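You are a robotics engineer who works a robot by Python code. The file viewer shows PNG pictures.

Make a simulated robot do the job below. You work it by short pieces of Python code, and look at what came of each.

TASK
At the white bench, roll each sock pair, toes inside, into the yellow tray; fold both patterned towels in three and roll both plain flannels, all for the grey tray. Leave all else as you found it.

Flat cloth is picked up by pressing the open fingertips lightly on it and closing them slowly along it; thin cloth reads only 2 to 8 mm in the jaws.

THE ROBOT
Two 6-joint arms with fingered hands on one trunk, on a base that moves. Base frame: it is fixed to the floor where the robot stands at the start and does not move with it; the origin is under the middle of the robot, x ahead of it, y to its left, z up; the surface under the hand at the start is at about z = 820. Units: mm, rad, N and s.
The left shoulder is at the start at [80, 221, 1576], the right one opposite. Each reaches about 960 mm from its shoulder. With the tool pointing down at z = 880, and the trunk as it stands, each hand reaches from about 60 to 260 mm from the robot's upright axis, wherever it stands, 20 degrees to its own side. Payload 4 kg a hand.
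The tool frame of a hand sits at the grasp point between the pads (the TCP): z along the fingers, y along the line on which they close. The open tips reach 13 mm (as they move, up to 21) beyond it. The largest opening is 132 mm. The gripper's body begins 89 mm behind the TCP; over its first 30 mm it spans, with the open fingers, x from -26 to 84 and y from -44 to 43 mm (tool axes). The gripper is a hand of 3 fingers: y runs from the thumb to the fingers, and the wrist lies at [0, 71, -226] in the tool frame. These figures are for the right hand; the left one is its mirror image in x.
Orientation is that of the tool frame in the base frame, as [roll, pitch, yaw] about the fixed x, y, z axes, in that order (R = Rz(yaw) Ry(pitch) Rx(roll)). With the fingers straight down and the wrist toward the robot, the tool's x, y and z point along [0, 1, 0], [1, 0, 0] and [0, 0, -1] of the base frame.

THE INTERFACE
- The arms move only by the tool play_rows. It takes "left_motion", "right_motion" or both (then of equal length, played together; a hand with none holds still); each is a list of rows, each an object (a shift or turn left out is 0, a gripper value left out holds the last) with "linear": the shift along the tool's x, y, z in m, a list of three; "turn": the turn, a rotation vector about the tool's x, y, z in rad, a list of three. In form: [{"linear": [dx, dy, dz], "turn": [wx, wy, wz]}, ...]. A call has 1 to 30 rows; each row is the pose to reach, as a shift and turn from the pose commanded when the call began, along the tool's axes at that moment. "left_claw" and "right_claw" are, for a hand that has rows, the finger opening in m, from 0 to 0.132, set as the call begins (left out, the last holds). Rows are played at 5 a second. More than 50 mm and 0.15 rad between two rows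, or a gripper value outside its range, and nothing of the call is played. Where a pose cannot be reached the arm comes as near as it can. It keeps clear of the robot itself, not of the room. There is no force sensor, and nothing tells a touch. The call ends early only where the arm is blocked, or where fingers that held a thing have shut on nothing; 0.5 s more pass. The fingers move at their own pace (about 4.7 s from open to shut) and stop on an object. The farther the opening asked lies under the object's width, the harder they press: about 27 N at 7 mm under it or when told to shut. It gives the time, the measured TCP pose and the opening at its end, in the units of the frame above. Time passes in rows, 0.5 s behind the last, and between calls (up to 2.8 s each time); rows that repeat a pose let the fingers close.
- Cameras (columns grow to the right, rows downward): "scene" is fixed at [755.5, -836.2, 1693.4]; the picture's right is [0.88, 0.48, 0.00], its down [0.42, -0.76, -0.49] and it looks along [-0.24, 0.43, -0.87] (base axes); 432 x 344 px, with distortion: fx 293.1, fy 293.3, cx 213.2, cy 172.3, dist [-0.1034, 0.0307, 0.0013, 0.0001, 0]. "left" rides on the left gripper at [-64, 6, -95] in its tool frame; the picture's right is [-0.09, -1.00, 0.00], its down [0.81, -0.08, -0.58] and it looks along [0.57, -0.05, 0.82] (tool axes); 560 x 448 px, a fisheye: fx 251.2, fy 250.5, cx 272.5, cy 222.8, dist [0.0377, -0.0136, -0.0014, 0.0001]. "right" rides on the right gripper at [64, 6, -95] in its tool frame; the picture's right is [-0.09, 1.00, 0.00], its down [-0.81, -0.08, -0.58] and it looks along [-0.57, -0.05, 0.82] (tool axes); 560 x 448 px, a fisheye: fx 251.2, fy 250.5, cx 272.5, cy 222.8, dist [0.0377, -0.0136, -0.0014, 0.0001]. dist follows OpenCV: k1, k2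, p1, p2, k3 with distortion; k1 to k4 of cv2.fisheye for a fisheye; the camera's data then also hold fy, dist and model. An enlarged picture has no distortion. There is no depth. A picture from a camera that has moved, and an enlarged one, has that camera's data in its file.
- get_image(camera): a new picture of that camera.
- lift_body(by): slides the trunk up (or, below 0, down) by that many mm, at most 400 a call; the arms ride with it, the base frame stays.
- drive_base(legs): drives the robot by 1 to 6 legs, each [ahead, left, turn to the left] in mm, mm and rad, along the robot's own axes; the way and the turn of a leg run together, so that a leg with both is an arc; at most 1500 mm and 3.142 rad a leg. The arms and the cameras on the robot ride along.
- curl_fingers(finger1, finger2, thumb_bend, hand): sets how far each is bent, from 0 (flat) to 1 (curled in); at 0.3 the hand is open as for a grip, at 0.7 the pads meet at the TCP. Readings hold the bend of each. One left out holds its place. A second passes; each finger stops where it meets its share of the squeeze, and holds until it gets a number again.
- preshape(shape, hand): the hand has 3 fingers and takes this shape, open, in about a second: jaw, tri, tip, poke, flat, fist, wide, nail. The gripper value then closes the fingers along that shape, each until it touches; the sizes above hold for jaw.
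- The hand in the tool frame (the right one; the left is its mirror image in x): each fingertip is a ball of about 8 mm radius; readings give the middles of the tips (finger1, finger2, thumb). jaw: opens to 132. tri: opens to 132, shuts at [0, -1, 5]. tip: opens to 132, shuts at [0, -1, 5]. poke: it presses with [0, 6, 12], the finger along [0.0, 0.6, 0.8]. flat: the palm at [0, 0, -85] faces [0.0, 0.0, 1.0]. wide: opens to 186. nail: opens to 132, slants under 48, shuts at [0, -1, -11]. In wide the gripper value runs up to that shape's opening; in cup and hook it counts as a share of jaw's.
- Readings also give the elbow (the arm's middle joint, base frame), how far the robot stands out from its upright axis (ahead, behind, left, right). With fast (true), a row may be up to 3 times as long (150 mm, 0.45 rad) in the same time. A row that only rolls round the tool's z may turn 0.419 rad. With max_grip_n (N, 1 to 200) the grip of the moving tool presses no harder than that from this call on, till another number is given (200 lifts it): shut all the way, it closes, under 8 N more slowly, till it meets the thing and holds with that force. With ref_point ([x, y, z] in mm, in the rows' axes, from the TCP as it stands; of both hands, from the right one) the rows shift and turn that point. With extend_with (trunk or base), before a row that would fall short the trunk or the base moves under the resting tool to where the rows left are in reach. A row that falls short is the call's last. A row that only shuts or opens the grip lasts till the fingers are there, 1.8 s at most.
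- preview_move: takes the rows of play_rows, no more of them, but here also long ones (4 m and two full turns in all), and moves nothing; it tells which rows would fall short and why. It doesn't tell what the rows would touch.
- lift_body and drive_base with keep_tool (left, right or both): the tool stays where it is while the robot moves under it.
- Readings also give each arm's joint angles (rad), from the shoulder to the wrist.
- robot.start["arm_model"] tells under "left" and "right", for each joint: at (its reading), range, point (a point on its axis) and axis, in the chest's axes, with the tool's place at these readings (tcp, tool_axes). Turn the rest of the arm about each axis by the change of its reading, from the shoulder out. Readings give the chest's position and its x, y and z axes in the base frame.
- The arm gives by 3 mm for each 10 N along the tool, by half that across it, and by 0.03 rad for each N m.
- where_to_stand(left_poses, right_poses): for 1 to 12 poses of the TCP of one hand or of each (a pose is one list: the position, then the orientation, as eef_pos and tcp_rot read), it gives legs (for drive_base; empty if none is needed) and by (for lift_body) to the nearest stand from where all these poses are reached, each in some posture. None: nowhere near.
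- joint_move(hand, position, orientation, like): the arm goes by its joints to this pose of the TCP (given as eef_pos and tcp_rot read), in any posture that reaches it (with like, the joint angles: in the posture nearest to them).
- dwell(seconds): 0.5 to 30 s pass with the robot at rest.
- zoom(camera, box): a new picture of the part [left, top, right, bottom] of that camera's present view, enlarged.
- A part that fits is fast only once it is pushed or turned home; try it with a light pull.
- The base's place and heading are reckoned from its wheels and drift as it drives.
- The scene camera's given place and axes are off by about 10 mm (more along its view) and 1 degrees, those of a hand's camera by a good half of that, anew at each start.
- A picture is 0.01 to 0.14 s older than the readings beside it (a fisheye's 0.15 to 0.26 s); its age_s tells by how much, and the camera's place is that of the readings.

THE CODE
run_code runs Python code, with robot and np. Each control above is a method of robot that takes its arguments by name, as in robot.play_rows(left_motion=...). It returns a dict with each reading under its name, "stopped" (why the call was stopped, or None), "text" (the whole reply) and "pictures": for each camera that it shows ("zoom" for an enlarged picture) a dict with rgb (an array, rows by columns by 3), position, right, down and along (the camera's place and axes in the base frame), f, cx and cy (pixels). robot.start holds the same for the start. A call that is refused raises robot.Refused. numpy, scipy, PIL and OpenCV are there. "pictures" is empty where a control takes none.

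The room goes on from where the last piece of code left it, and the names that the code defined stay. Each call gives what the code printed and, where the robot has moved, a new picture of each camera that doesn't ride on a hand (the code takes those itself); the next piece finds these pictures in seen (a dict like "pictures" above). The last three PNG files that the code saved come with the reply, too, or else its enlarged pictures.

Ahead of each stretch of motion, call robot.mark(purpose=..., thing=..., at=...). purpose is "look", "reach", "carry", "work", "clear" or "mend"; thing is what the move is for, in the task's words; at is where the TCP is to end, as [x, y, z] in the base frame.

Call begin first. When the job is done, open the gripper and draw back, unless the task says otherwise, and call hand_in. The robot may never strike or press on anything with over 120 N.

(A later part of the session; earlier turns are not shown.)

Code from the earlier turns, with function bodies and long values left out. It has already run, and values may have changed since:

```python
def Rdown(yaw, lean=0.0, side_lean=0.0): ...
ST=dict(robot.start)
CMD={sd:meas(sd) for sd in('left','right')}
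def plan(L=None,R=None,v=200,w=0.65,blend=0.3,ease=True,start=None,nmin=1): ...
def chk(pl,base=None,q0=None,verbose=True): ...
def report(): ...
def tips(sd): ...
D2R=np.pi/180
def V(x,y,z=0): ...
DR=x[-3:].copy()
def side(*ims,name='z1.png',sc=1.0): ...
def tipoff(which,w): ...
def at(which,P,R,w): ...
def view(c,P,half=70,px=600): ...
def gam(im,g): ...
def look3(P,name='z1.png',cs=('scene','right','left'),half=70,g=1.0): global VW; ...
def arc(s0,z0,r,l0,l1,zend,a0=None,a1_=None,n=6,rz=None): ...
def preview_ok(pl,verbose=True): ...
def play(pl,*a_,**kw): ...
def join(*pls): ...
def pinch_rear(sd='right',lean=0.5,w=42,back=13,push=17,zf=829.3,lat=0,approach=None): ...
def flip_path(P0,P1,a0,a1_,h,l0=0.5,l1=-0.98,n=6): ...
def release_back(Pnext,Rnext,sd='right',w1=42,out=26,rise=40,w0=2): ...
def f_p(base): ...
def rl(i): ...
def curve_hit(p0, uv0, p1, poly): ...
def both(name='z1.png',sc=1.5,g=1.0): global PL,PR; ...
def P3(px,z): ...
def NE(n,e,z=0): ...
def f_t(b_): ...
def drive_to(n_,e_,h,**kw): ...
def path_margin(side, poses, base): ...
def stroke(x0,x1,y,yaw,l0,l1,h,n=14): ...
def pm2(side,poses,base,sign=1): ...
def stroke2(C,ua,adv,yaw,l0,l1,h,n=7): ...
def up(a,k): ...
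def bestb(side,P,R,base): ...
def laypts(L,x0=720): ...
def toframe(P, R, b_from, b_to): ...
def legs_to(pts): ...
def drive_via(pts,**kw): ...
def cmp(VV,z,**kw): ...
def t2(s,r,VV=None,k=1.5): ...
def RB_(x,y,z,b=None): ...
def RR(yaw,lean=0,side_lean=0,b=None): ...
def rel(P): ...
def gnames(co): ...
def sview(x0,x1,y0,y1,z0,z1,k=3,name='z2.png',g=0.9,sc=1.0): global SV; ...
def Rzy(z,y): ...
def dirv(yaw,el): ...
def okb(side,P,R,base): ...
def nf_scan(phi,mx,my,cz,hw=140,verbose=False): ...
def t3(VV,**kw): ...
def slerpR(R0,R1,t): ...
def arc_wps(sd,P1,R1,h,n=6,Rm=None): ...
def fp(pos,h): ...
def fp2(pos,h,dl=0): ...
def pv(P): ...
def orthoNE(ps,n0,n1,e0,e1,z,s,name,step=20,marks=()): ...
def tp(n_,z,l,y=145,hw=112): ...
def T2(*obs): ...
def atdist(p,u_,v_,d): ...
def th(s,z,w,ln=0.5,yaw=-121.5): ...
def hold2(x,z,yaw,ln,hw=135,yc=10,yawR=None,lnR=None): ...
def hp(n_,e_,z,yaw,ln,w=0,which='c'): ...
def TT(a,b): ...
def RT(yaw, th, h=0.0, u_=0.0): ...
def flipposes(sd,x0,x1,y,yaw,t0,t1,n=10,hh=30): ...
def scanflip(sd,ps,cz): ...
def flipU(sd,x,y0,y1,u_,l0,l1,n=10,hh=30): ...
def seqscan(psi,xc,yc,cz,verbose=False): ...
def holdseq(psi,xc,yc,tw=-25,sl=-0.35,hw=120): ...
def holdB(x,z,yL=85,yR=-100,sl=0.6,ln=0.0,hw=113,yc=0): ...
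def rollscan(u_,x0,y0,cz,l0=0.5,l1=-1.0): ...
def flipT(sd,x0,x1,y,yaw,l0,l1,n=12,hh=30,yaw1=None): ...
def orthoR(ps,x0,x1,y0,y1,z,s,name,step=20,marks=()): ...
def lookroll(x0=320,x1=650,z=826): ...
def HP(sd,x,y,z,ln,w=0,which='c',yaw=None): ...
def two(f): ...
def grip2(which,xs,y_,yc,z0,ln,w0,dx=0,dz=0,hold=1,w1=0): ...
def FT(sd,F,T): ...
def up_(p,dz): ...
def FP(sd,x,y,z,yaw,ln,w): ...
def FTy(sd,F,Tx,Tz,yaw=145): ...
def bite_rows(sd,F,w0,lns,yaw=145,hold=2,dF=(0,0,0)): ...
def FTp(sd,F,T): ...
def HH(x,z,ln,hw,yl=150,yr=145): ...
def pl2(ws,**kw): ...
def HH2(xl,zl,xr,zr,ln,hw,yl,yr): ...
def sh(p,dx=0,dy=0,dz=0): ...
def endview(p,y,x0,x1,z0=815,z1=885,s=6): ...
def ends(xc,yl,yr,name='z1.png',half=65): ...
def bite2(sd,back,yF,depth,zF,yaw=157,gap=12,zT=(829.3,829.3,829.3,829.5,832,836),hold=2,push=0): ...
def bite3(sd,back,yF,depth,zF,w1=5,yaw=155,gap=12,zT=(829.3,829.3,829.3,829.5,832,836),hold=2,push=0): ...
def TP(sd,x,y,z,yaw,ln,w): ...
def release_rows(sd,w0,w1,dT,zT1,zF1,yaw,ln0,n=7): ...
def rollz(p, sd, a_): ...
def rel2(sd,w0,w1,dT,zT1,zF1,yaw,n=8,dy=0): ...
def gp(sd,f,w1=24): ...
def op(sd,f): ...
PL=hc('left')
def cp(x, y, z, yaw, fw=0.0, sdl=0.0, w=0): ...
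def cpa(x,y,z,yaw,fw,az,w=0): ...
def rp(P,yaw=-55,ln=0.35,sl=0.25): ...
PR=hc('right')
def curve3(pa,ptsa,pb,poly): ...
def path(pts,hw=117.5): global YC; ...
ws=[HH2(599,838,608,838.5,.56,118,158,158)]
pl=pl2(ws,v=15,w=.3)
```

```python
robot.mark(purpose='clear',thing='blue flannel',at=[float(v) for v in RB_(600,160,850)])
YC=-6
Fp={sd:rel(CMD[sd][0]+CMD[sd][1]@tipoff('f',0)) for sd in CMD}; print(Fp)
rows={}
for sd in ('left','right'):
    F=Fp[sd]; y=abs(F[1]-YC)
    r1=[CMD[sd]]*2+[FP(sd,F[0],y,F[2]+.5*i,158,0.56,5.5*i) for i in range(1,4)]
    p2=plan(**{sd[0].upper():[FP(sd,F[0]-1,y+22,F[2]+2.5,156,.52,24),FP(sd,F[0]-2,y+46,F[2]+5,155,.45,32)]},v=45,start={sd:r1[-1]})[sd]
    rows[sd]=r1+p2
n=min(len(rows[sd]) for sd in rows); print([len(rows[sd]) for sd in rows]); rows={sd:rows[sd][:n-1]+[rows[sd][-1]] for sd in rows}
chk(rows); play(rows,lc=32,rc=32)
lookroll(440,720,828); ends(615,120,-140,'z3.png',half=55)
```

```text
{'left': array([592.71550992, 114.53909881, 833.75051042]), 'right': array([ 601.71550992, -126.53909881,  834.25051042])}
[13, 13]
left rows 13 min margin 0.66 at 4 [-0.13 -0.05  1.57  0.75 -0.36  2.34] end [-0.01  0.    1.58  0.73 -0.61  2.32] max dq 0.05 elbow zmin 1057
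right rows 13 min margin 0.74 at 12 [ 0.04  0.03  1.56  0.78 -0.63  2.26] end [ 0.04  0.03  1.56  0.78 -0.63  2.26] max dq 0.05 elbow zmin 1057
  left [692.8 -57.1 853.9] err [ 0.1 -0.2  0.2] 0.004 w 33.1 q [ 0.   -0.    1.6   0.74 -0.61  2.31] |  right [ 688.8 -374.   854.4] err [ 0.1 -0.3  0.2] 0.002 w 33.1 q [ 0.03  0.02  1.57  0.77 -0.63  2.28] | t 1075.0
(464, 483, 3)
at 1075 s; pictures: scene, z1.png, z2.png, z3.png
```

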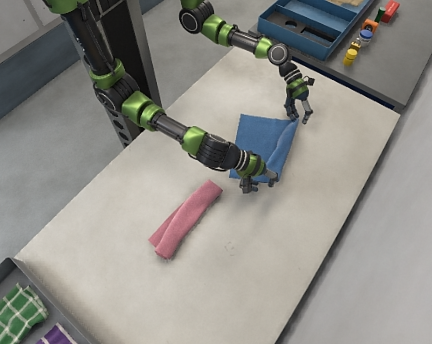

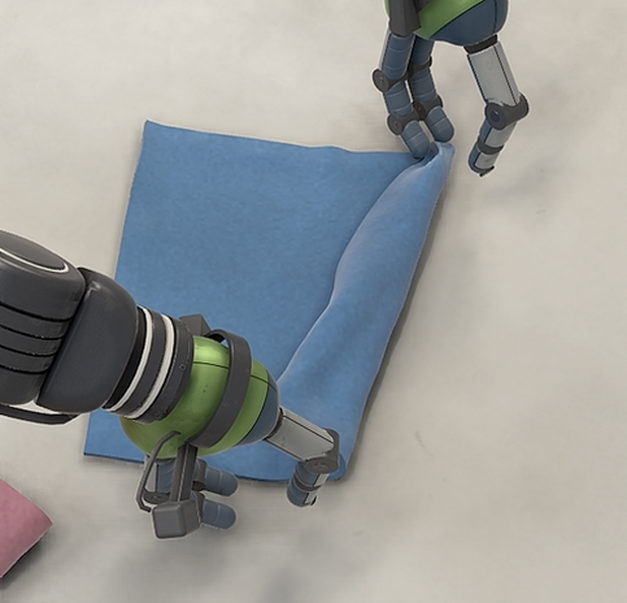

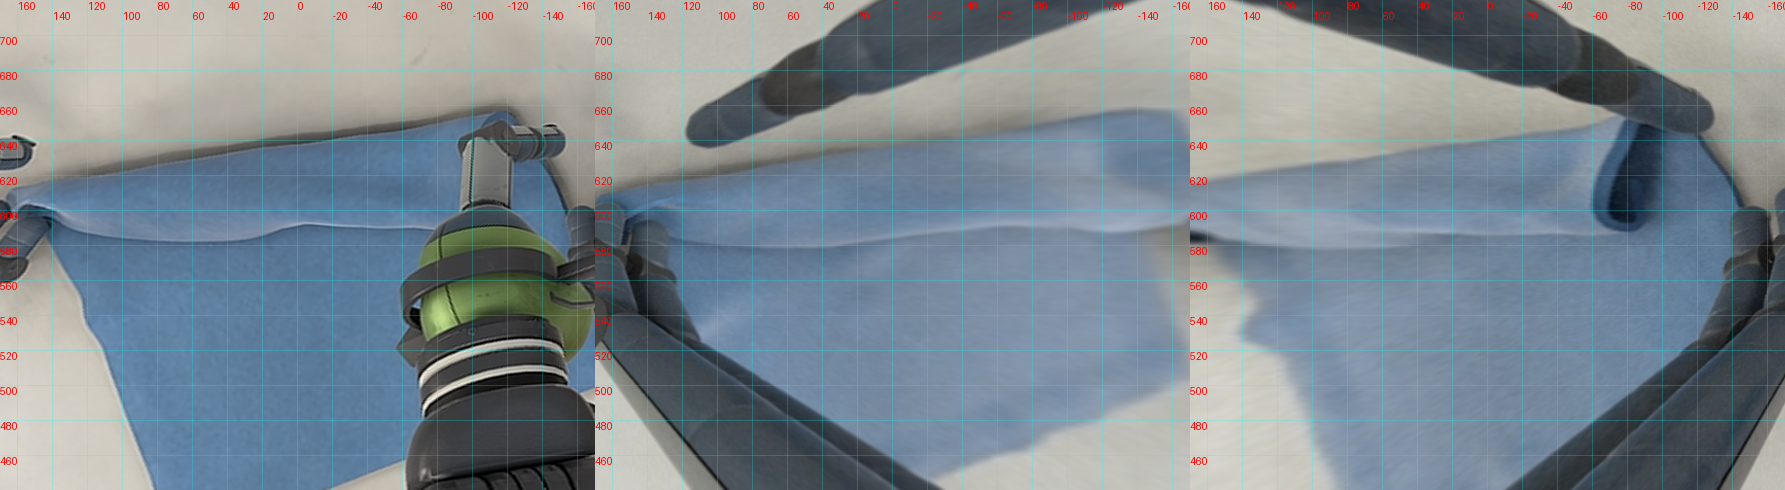

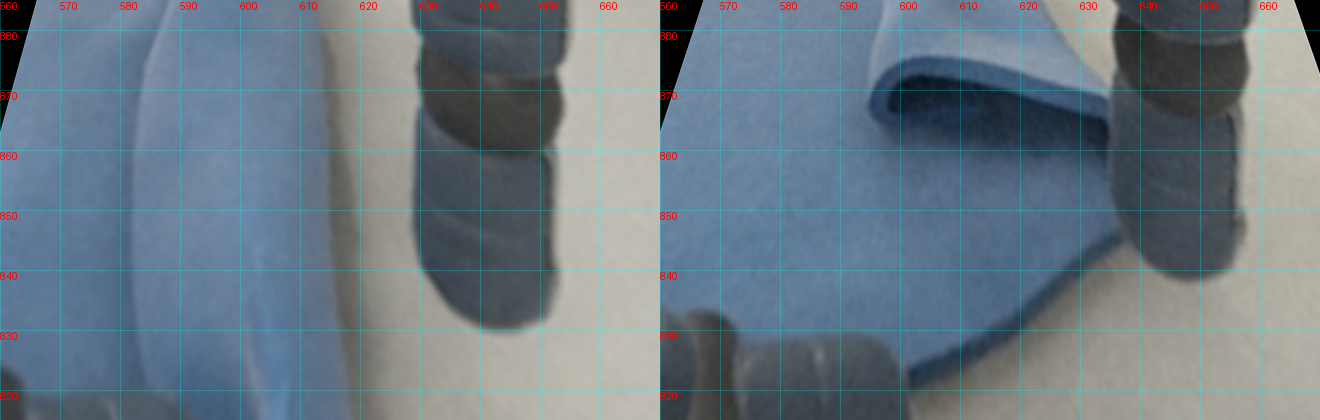

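```python
both('z1.png',1.5,g=0.8)
zl=robot.zoom(camera='left',box=[130,120,330,320])['pictures']['zoom']['rgb']
a_=view('right',RB_(598,160,835),40); c_=view('scene',RB_(598,160,835),45)
side(gam(zl,.7),gam(a_['rgb'],.7),gam(c_['rgb'],.7),name='z2.png')
C=np.array([RB_(x_,y_,820) for x_ in (380,700) for y_ in (-220,220)])
sview(C[:,0].min(),C[:,0].max(),C[:,1].min(),C[:,1].max(),820,880,k=4,name='z3.png',g=0.8,sc=1.5)
print([rel(t).round(1) for t in tips('left')])
```

```text
(572, 588, 3)
[array([595. , 172.3, 837.9]), array([585.4, 149.7, 839.3]), array([630.8, 141.5, 861.2])]
at 1075 s; pictures: z1.png, z2.png, z3.png
```

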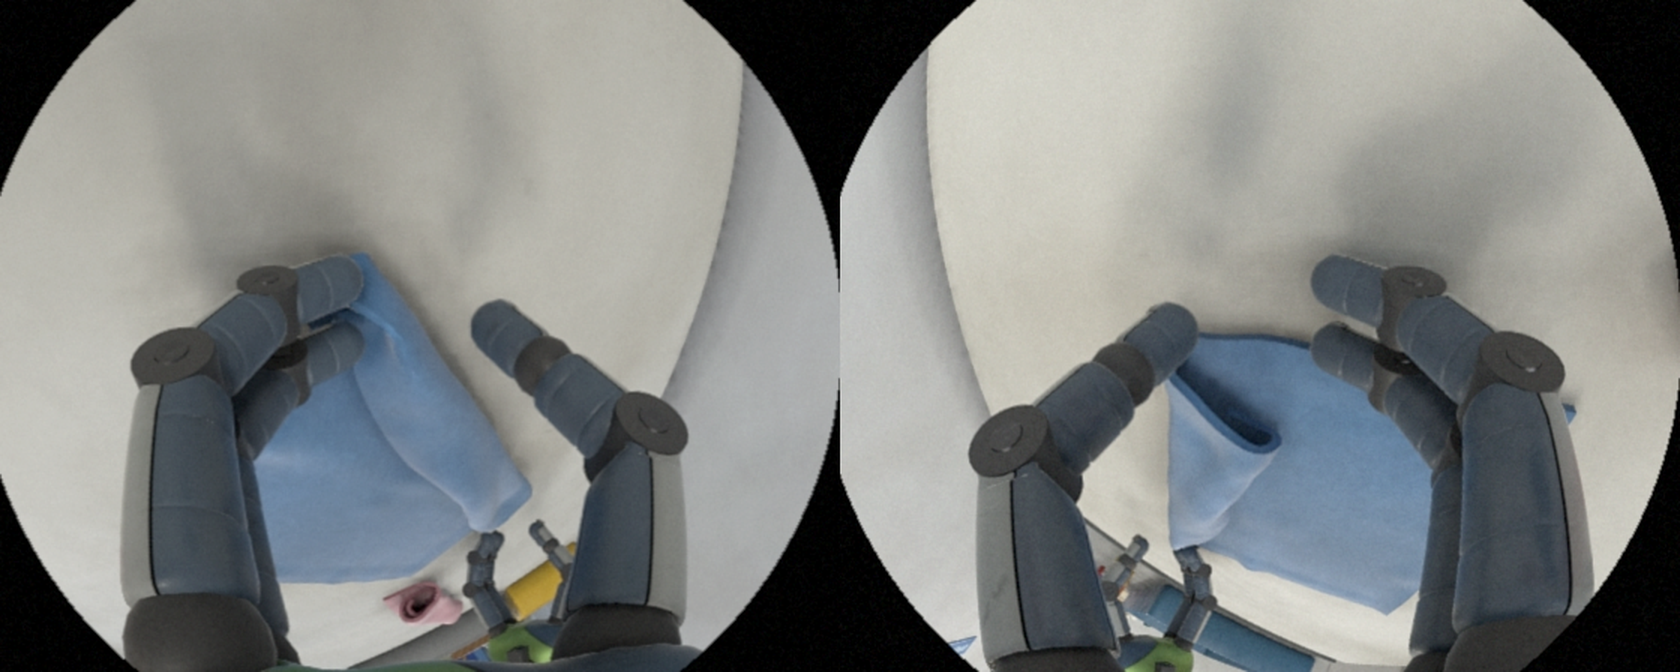

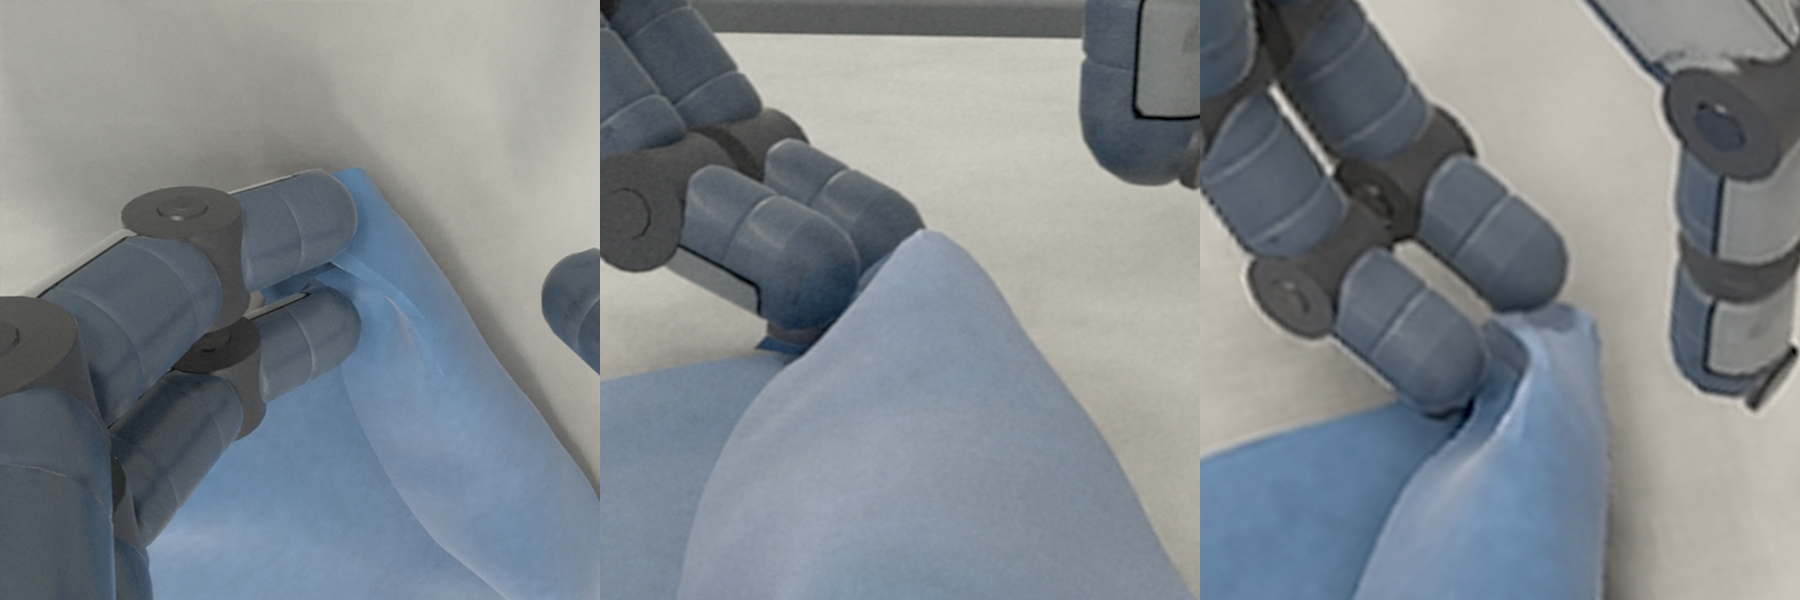

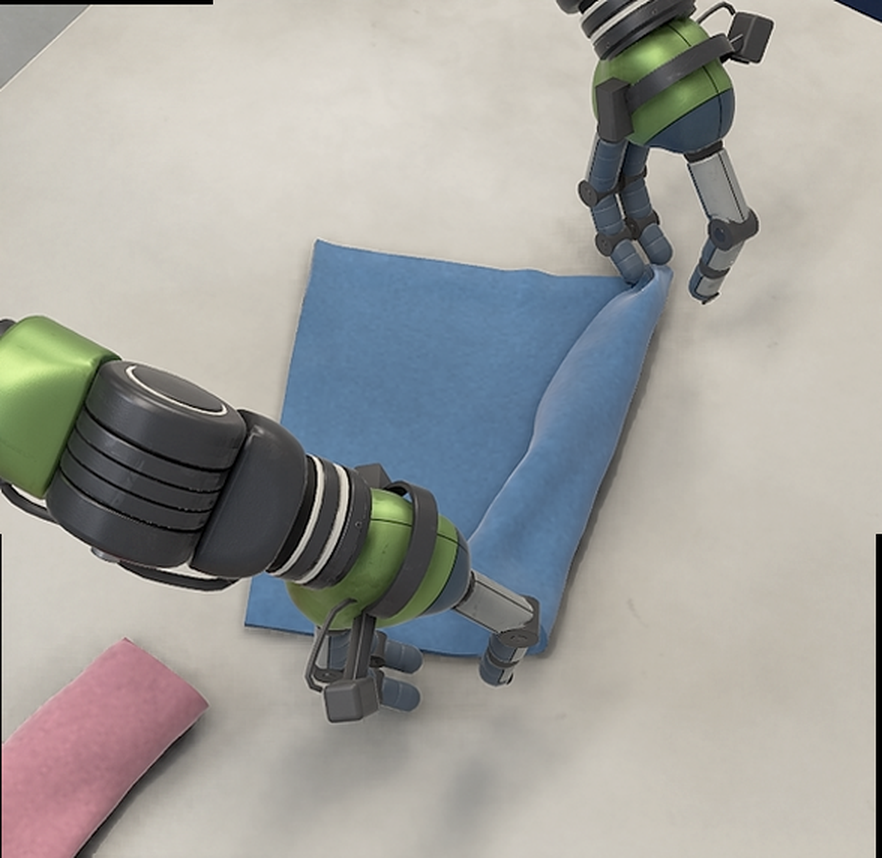

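```python
robot.mark(purpose='mend',thing='blue flannel',at=[float(v) for v in RB_(545,110,900)])
YC=0
L=[FP('left',585,152,843,155,.35,33),FP('left',570,140,865,152,.2,33),FP('left',535,120,900,150,.0,33)]
Fr=rel(CMD['right'][0]+CMD['right'][1]@tipoff('f',32))
R=[FP('right',Fr[0]-3,-Fr[1],Fr[2]+10,155,.38,33),FP('right',585,155,870,153,.2,33),FP('right',535,120,900,150,.0,33)]
pl=plan(L=L,R=R,v=70,w=.5); chk(pl); play(pl)
sview(C[:,0].min(),C[:,0].max(),C[:,1].min(),C[:,1].max(),820,880,k=4,name='z1.png',g=0.8,sc=1.5)
both('z3.png',1.3); orthoR([SV,PL,PR],390,700,-200,190,823.5,1.5,'z2.png')
```

```text
left rows 11 min margin 0.20 at 10 [-0.19  0.13  1.74  0.23 -1.21  2.8 ] end [-0.19  0.13  1.74  0.23 -1.21  2.8 ] max dq 0.11 elbow zmin 1059
right rows 11 min margin 0.21 at 10 [-0.18  0.12  1.75  0.23 -1.21  2.79] end [-0.18  0.12  1.75  0.23 -1.21  2.79] max dq 0.12 elbow zmin 1060
  left [638.8 -99.4 904.4] err [ 0.  -0.1 -0.6] 0.004 w 32.4 q [-0.18  0.12  1.76  0.23 -1.21  2.8 ] |  right [ 630.4 -314.8  905. ] err [ 0.5 -0.1  0. ] 0.004 w 32.9 q [-0.19  0.12  1.75  0.22 -1.21  2.8 ] | t 1077.9
(572, 588, 3)
at 1078 s; pictures: scene, z1.png, z3.png, z2.png
```

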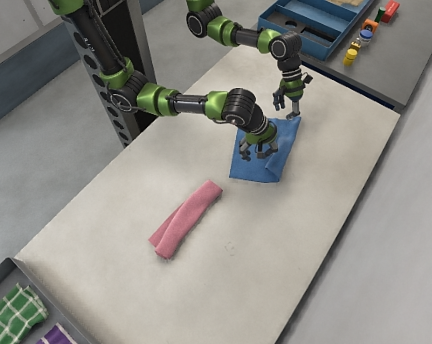

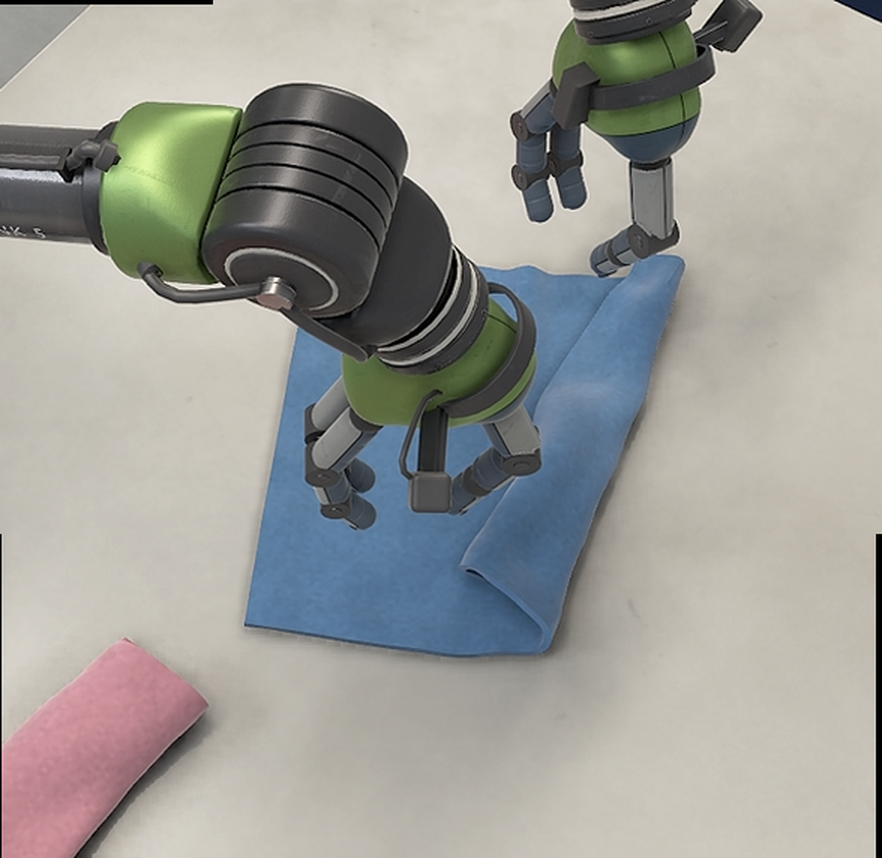

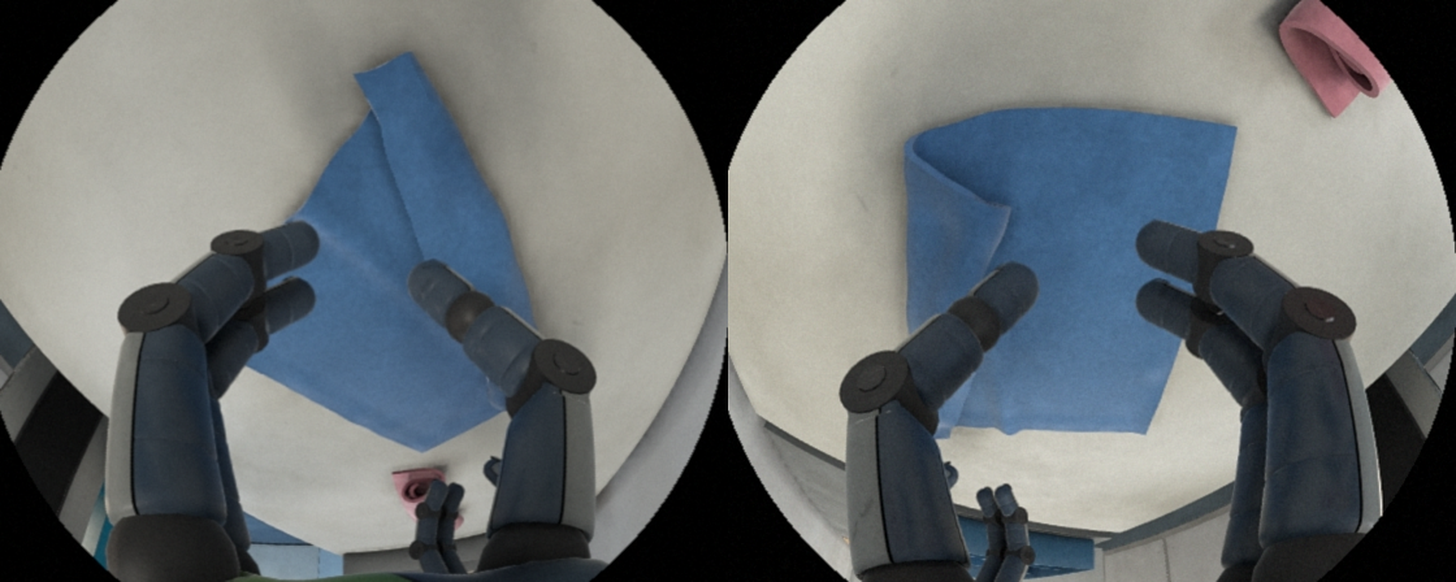

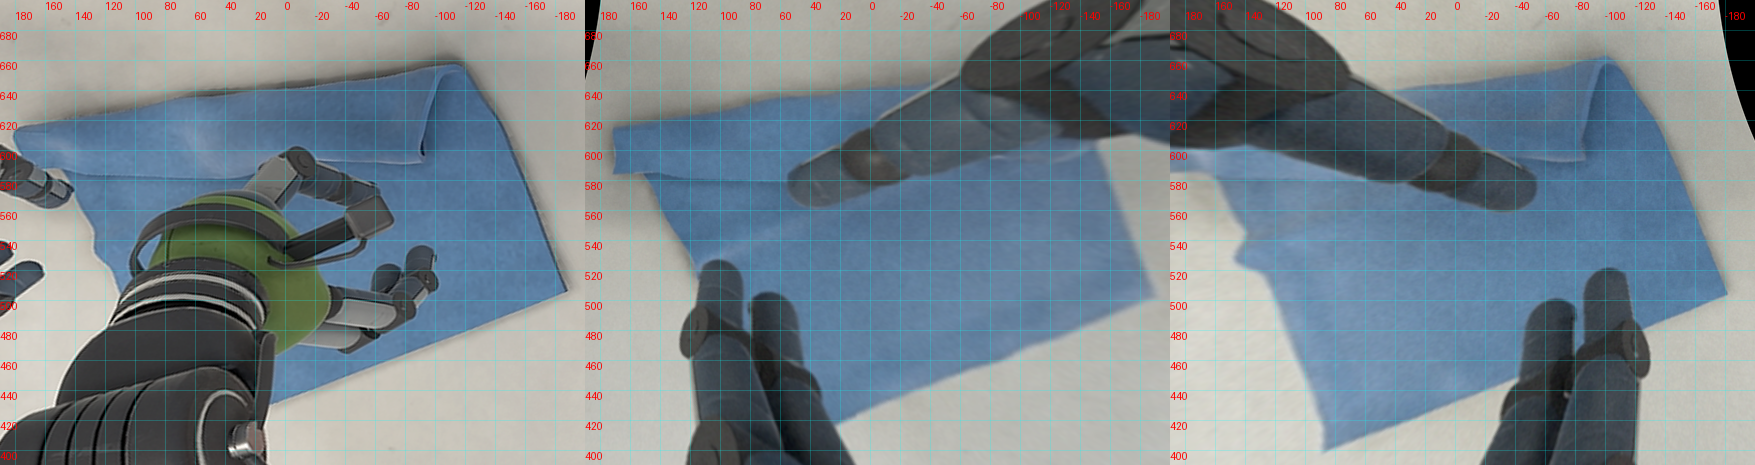

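```python
report(); print({k:v for k,v in ST.items()})
lookroll(340,720)
```

```text
  left [638.8 -99.4 904.4] err [ 0.  -0.1 -0.6] 0.004 w 32.4 q [-0.18  0.12  1.76  0.23 -1.21  2.8 ] |  right [ 630.4 -314.8  905. ] err [ 0.5 -0.1  0. ] 0.004 w 32.9 q [-0.19  0.12  1.75  0.22 -1.21  2.8 ] | t 1077.9
{'stopped': None, 'text': 'time: 0.0\nleft_eef_pos: [409.8, -77.0, 933.0]\nleft_tcp_rot: [3.14, 0.002, 1.573]\nleft_width: 132.0\nleft_shape: jaw\nleft_bend: [0.3, 0.3, 0.3]\nleft_fingertips: [[-11.5, 74.7, 4.7], [11.9, 73.9, 5.1], [-0.5, -75.0, 3.4]]\nleft_joint angles: [-0.641, 0.335, 0.0, 1.129, 0.438, -2.012, 0.717]\nleft_elbow: [208.0, 126.0, 1234.0]\nright_eef_pos: [464.1, -494.3, 933.4]\nright_tcp_rot: [-3.142, -0.002, 1.571]\nright_width: 132.0\nright_shape: jaw\nright_bend: [0.3, 0.3, 0.3]\nright_fingertips: [[11.8, 73.6, 4.7], [-11.4, 73.5, 4.9], [0.1, -75.3, 4.6]]\nright_joint angles: [0.541, 0.447, 0.0, 0.962, -0.374, -2.002, -0.595]\nright_elbow: [248.0, -322.0, 1254.0]\ntrunk travel left (down, up): [-828.0, 12.0]\nrobot x, y, heading: [2.6, -0.0, -0.002]\nstands out: [600.0, 290.0, 320.0, 550.0]\nchest position: [3.9, -2.3, 1575.7]\nchest axes: [[1.0, 0.0, -0.0025], [0.0, 1.0, 0.0015], [0.0025, -0.0015, 1.0]]', 'time': 1077.9, 'left_eef_pos': [638.8, -99.4, 904.4], 'left_tcp_rot': [-3.138, 0.0, -2.136], 'left_width': 32.4, 'left_shape': 'jaw', 'left_bend': [0.61, 0.6, 0.6], 'left_fingertips': [[-12.5, 24.0, 5.1], [12.0, 24.2, 4.4], [0.2, -25.4, 4.3]], 'left_joint angles': [-0.183, 0.115, 0.0, 1.758, 0.232, -1.208, 2.796], 'left_elbow': [247.0, 15.0, 1066.0], 'right_eef_pos': [630.4, -314.8, 905.0], 'right_tcp_rot': [-3.14, -0.002, -1.091], 'right_width': 32.9, 'right_shape': 'jaw', 'right_bend': [0.6, 0.6, 0.6], 'right_fingertips': [[12.4, 24.6, 5.9], [-11.8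, 23.6, 4.4], [-0.1, -25.0, 3.5]], 'right_joint angles': [-0.19, 0.12, 0.0, 1.754, 0.225, -1.21, 2.8], 'right_elbow': [231.0, -396.0, 1066.0], 'trunk travel left (down, up)': [-686.0, 154.0], 'robot x, y, heading': [78.6, -184.2, -0.041], 'stands out': [620.0, 290.0, 300.0, 300.0], 'chest position': [81.9, -184.3, 1433.6], 'chest axes': [[0.9991, -0.0435, -0.0021], [0.0435, 0.9991, 0.0], [0.0021, -0.0001, 1.0]], 'pictures': {'scene': {'position': array([ 755.5, -836.2, 1693.4]), 'right': array([0.8759, 0.4825, 0.    ]), 'down': array([ 0.4201, -0.7626, -0.4919]), 'along': array([-0.2373,  0.4308, -0.8707]), 'f': 293.1, 'cx': 213.2, 'cy': 172.3, 'fy': 293.3, 'dist': array([-0.1034,  0.0307,  0.0013,  0.0001,  0.    ]), 'model': 'radial', 'age_s': 0.063, 'rgb': array([[[132, 131, 130],
        [132, 132, 131],
        [132, 131, 129],
        ...,
        [130, 129, 124],
        [130, 130, 124],
        [131, 130, 124]],

       [[132, 132, 131],
        [132, 132, 131],
        [132, 131, 130],
        ...,
        [129, 127, 121],
        [130, 128, 122],
        [129, 128, 121]],

       [[133, 133, 131],
        [134, 133, 131],
        [133, 132, 130],
        ...,
        [131, 129, 123],
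        [131, 129, 123],
        [129, 127, 121]],

       ...,

       [[132, 135, 137],
        [133, 136, 137],
        [133, 135, 137],
        ...,
        [179, 176, 173],
        [179, 176, 174],
        [181, 178, 176]],

       [[132, 134, 137],
        [131, 134, 136],
        [132, 135, 137],
        ...,
        [179, 175, 173],
        [179, 176, 174],
        [180, 177, 174]],

       [[131, 135, 136],
        [132, 135, 137],
        [132, 135, 137],
        ...,
        [179, 175, 173],
        [180, 176, 174],
        [180, 177, 175]]], shape=(344, 432, 3), dtype=uint8)}, 'right': {'position': array([ 470.5, -430.4, 1028.9]), 'right': array([ 0.9957, -0.0926, -0.0006]), 'down': array([-0.0754, -0.8152,  0.5741]), 'along': array([-0.0537, -0.5716, -0.8188]), 'f': 251.2, 'cx': 272.5, 'cy': 222.8, 'fy': 250.5, 'dist': array([ 0.0377, -0.0136, -0.0014,  0.0001]), 'model': 'fisheye', 'age_s': 0.198, 'rgb': array([[[0, 0, 0],
        [0, 0, 0],
        [1, 1, 1],
        ...,
        [1, 2, 3],
        [0, 0, 0],
        [4, 5, 6]],

       [[0, 0, 0],
        [2, 1, 2],
        [0, 0, 2],
        ...,
        [1, 1, 0],
        [0, 0, 0],
        [0, 1, 3]],

       [[0, 0, 0],
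        [2, 0, 1],
        [1, 0, 1],
        ...,
        [0, 1, 0],
        [0, 0, 0],
        [0, 0, 0]],

       ...,

       [[2, 2, 2],
        [4, 2, 2],
        [1, 0, 0],
        ...,
        [2, 0, 2],
        [0, 0, 0],
        [2, 2, 2]],

       [[3, 3, 4],
        [1, 0, 0],
        [0, 0, 0],
        ...,
        [0, 0, 0],
        [0, 0, 0],
        [0, 0, 0]],

       [[0, 2, 0],
        [1, 0, 0],
        [0, 0, 0],
        ...,
        [0, 1, 0],
        [2, 3, 1],
        [2, 2, 1]]], shape=(448, 560, 3), dtype=uint8)}, 'left': {'position': array([ 416.1, -140.6, 1027.7]), 'right': array([-0.9956, -0.0938, -0.0016]), 'down': array([-0.0777,  0.8151,  0.5741]), 'along': array([-0.0525,  0.5717, -0.8188]), 'f': 251.2, 'cx': 272.5, 'cy': 222.8, 'fy': 250.5, 'dist': array([ 0.0377, -0.0136, -0.0014,  0.0001]), 'model': 'fisheye', 'age_s': 0.182, 'rgb': array([[[0, 1, 1],
        [1, 0, 1],
        [0, 0, 0],
        ...,
        [0, 0, 1],
        [2, 1, 3],
        [0, 1, 0]],

       [[1, 1, 1],
        [0, 0, 0],
        [0, 0, 0],
        ...,
        [0, 0, 0],
        [0, 0, 0],
        [0, 0, 0]],

       [[0, 0, 0],
        [0, 0, 0],
        [0, 0, 0],
        ...,
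        [0, 0, 0],
        [0, 0, 0],
        [0, 0, 0]],

       ...,

       [[0, 0, 0],
        [0, 0, 0],
        [0, 0, 0],
        ...,
        [1, 1, 1],
        [1, 1, 1],
        [2, 3, 2]],

       [[2, 2, 1],
        [0, 0, 0],
        [0, 0, 0],
        ...,
        [1, 3, 0],
        [0, 1, 0],
        [0, 0, 0]],

       [[0, 0, 0],
        [0, 0, 0],
        [0, 0, 0],
        ...,
        [1, 2, 0],
        [0, 2, 0],
        [0, 0, 0]]], shape=(448, 560, 3), dtype=uint8)}}, 'arm_model': {'left': {'at': [-0.64001, 0.33545, 0.0, 1.12888, 0.43878, -2.01167, 0.7175], 'range': [[-1.8675, 1.8675], [-1.15192, 2.16421], [0.0, 0.0], [0.03491, 2.56563], [-2.86234, 2.86234], [-2.00713, 2.00713], [-3.00197, 3.00197]], 'point': [[75.9, 223.3, 103.6], [76.1, 223.1, 0.0], [106.1, 200.8, -106.1], [204.7, 127.5, -341.1], [288.9, 64.8, -390.2], [474.4, -73.3, -414.3], [429.8, -73.6, -468.2]], 'axis': [[-0.0025, 0.0015, 1.0], [-0.5972, -0.8021, -0.0003], [0.0, 0.0, 0.0], [-0.5972, -0.8021, -0.0003], [-0.7978, 0.594, 0.1034], [-0.5055, -0.7524, 0.4223], [0.6377, 0.0039, 0.7703]], 'slides': [False, False, False, False, False, False, False], 'tcp': [405.2, -74.3, -640.3], 'tool_axes': [[-0.0013, 1.0, -0.004], [1.0, 0.0013, 0.0066], [0.0066, -0.004, -1.0]]}, 'right': {'at': [0.54158, 0.44663, 0.0, 0.96168, -0.37298, -2.00189, -0.59446], 'range': [[-1.8675, 1.8675], [-1.15192, 2.16421], [0.0, 0.0], [0.03491, 2.56563], [-2.86234, 2.86234], [-2.00713, 2.00713], [-3.00197, 3.00197]], 'point': [[75.9, -218.4, 104.3], [76.1, -218.5, 0.6], [118.0, -243.7, -100.7], [245.0, -320.2, -320.6], [332.4, -372.7, -375.5], [529.2, -491.1, -412.5], [484.4, -491.2, -466.3]], 'axis': [[0.0025, -0.0015, -1.0], [-0.5155, -0.8569, 0.0], [0.0, 0.0, 0.0], [-0.5155, -0.8569, 0.0], [0.846, -0.509, -0.159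], [-0.4305, -0.8279, 0.3597], [-0.6394, -0.0015, -0.7688]], 'slides': [False, False, False, False, False, False, False], 'tcp': [459.5, -491.6, -638.4], 'tool_axes': [[-0.0001, 1.0, -0.0019], [1.0, 0.0001, 0.0044], [0.0044, -0.0019, -1.0]]}}, 'right hand out of reach, approached as far as the arm can': 'row 1', "right joints allow a turn about the tool's z of": [0.175, -1.571], "left joints allow a turn about the tool's z of": [1.571, -0.175], 'left hand out of reach, approached as far as the arm can': "row 2 (row 2: the arm would meet the robot's body; short by 16.0 mm and 0.035 rad)", 'cut short': 'leg 1'}
(506, 590, 3)
at 1078 s; pictures: z1.png, z3.png, z2.png
```

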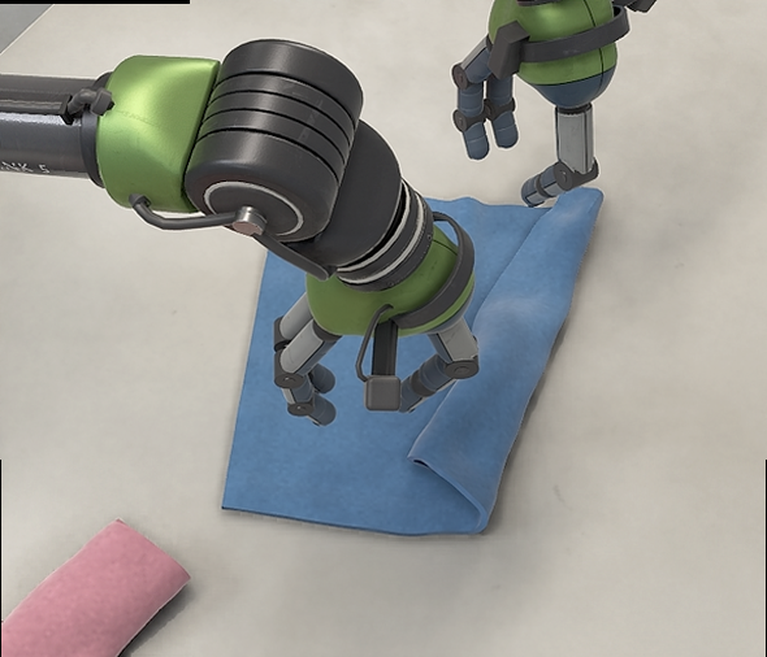

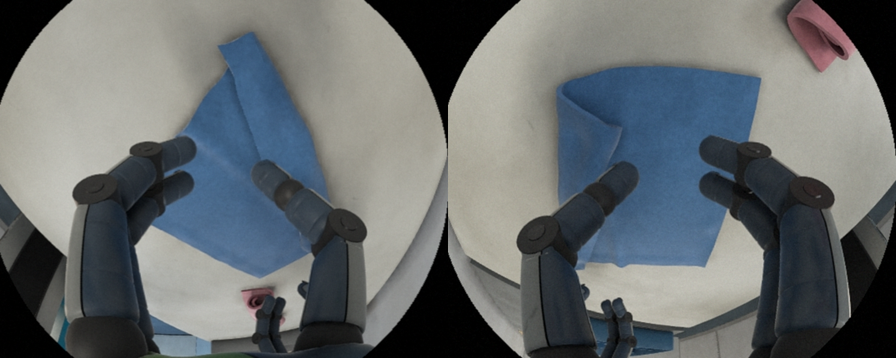

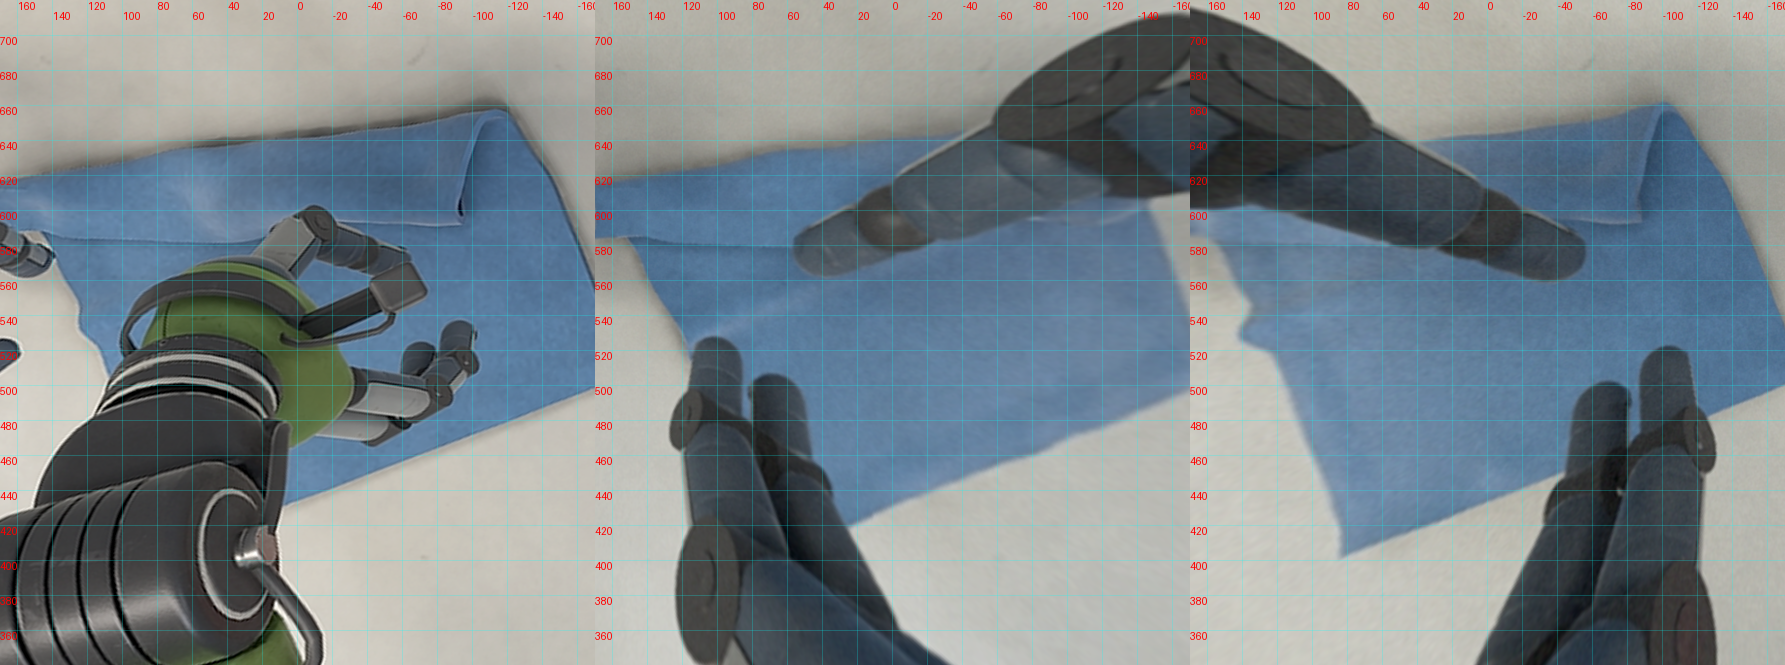

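```python
print(DR)
C=np.array([NE(n_,e_,820) for n_ in (520,720) for e_ in (-680,-300)])
sview(C[:,0].min(),C[:,0].max(),C[:,1].min(),C[:,1].max(),820,870,k=4,name='z1.png',g=0.8,sc=1.5); SVp=SV
C=np.array([NE(n_,e_,820) for n_ in (280,760) for e_ in (-1330,-900)])
sview(C[:,0].min(),C[:,0].max(),C[:,1].min(),C[:,1].max(),820,890,k=3,name='z2.png',g=0.8,sc=1.3); SVt=SV
```

```text
[2.74116669 4.77093087 0.00841393]
(621, 579, 3)
(380, 504, 3)
at 1078 s; pictures: z1.png, z2.png
```

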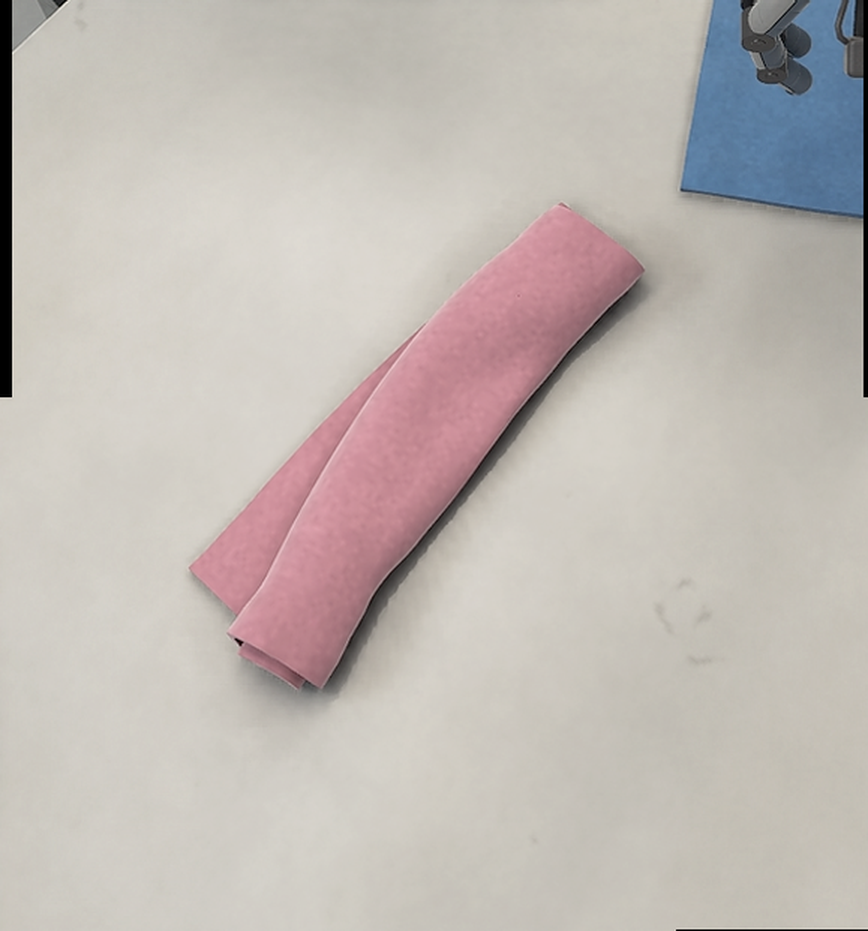

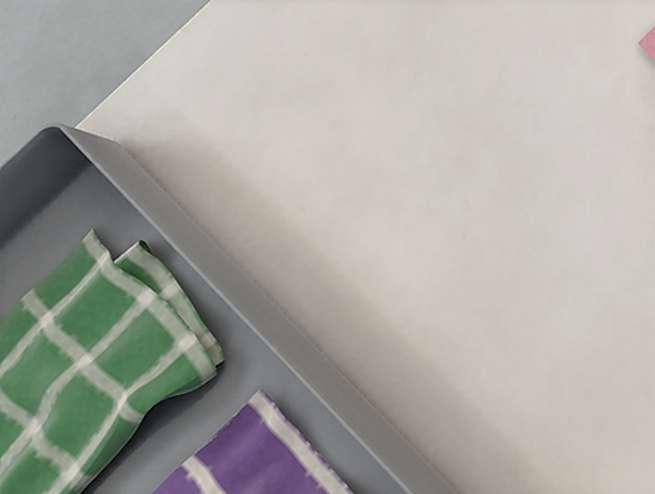

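```python
orthoNE([SVp],520,720,-680,-300,838,2.6,'z1.png')
for x,z,ln,yaw in [(580,835,0,153),(580,835,-.15,153),(600,835,-.15,153),(590,1010,0,153),(600,1010,0.2,153),(600,850,.4,153),(600,850,.4,156)]:
    base=(0,0,0,1433)
    out=[]
    for sd,s_ in(('left',1),('right',-1)):
        P,R_=at('c',V(x,s_*82,z),Rdown(s_*yaw*D2R,ln),0)
        out.append(bestb(sd,P,R_,base))
    print(x,z,ln,yaw,out)
```

```text
580 835 0 153 [np.float64(0.1355809427794621), np.float64(0.14671756125915714)]
580 835 -0.15 153 [np.float64(0.09719671737289026), np.float64(0.10683695225933754)]
600 835 -0.15 153 [np.float64(0.11201061693399428), np.float64(0.12138055558340488)]
590 1010 0 153 [np.float64(0.05911296753214801), np.float64(0.0668594551557451)]
600 1010 0.2 153 [np.float64(0.09697419588697187), np.float64(0.10576605898197311)]
600 850 0.4 153 [np.float64(0.40581452377305594), np.float64(0.42359299759330415)]
600 850 0.4 156 [np.float64(0.2829262862352988), np.float64(0.30257102558833804)]
at 1078 s; pictures: z1.png
```

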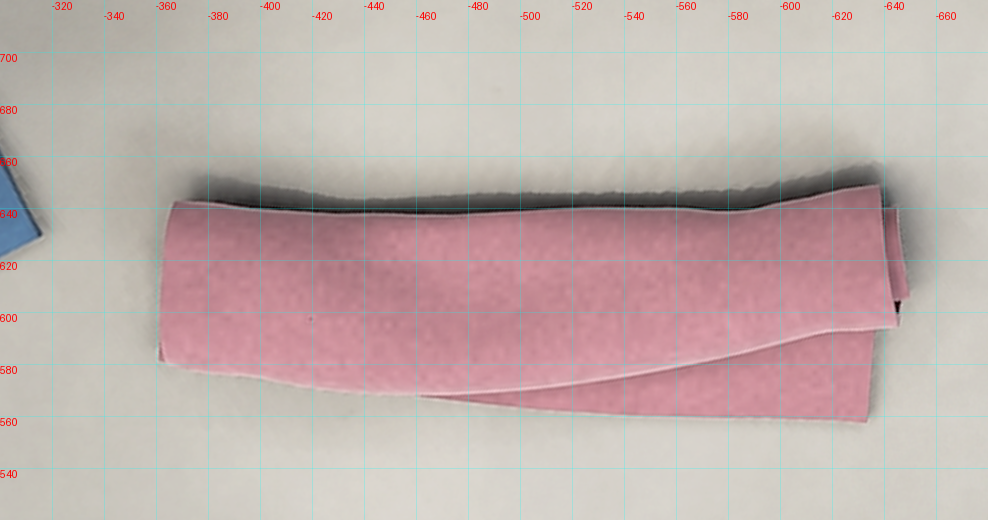

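```python
robot.mark(purpose='reach',thing='pink flannel roll',at=[float(v) for v in NE(607,-503,835)])
drive_via([(15,-524,-0.105)])
report()
P=tips('right').mean(0); look3(P,'z1.png',half=70)
lookroll(480,720,836)
```

```text
drive None [-62.1, -523.4, -0.096] [  11. -527.] 1080.7
  left [ 500.5 -473.4  905.1] err [0. 0. 0.] 0.000 w 32.4 q [-0.18  0.12  1.76  0.23 -1.21  2.8 ] |  right [ 479.6 -688.   904.9] err [0. 0. 0.] 0.000 w 32.9 q [-0.19  0.12  1.76  0.23 -1.21  2.8 ] | t 1080.7
(588, 573, 3)
at 1081 s; pictures: scene, z1.png, z3.png, z2.png
```

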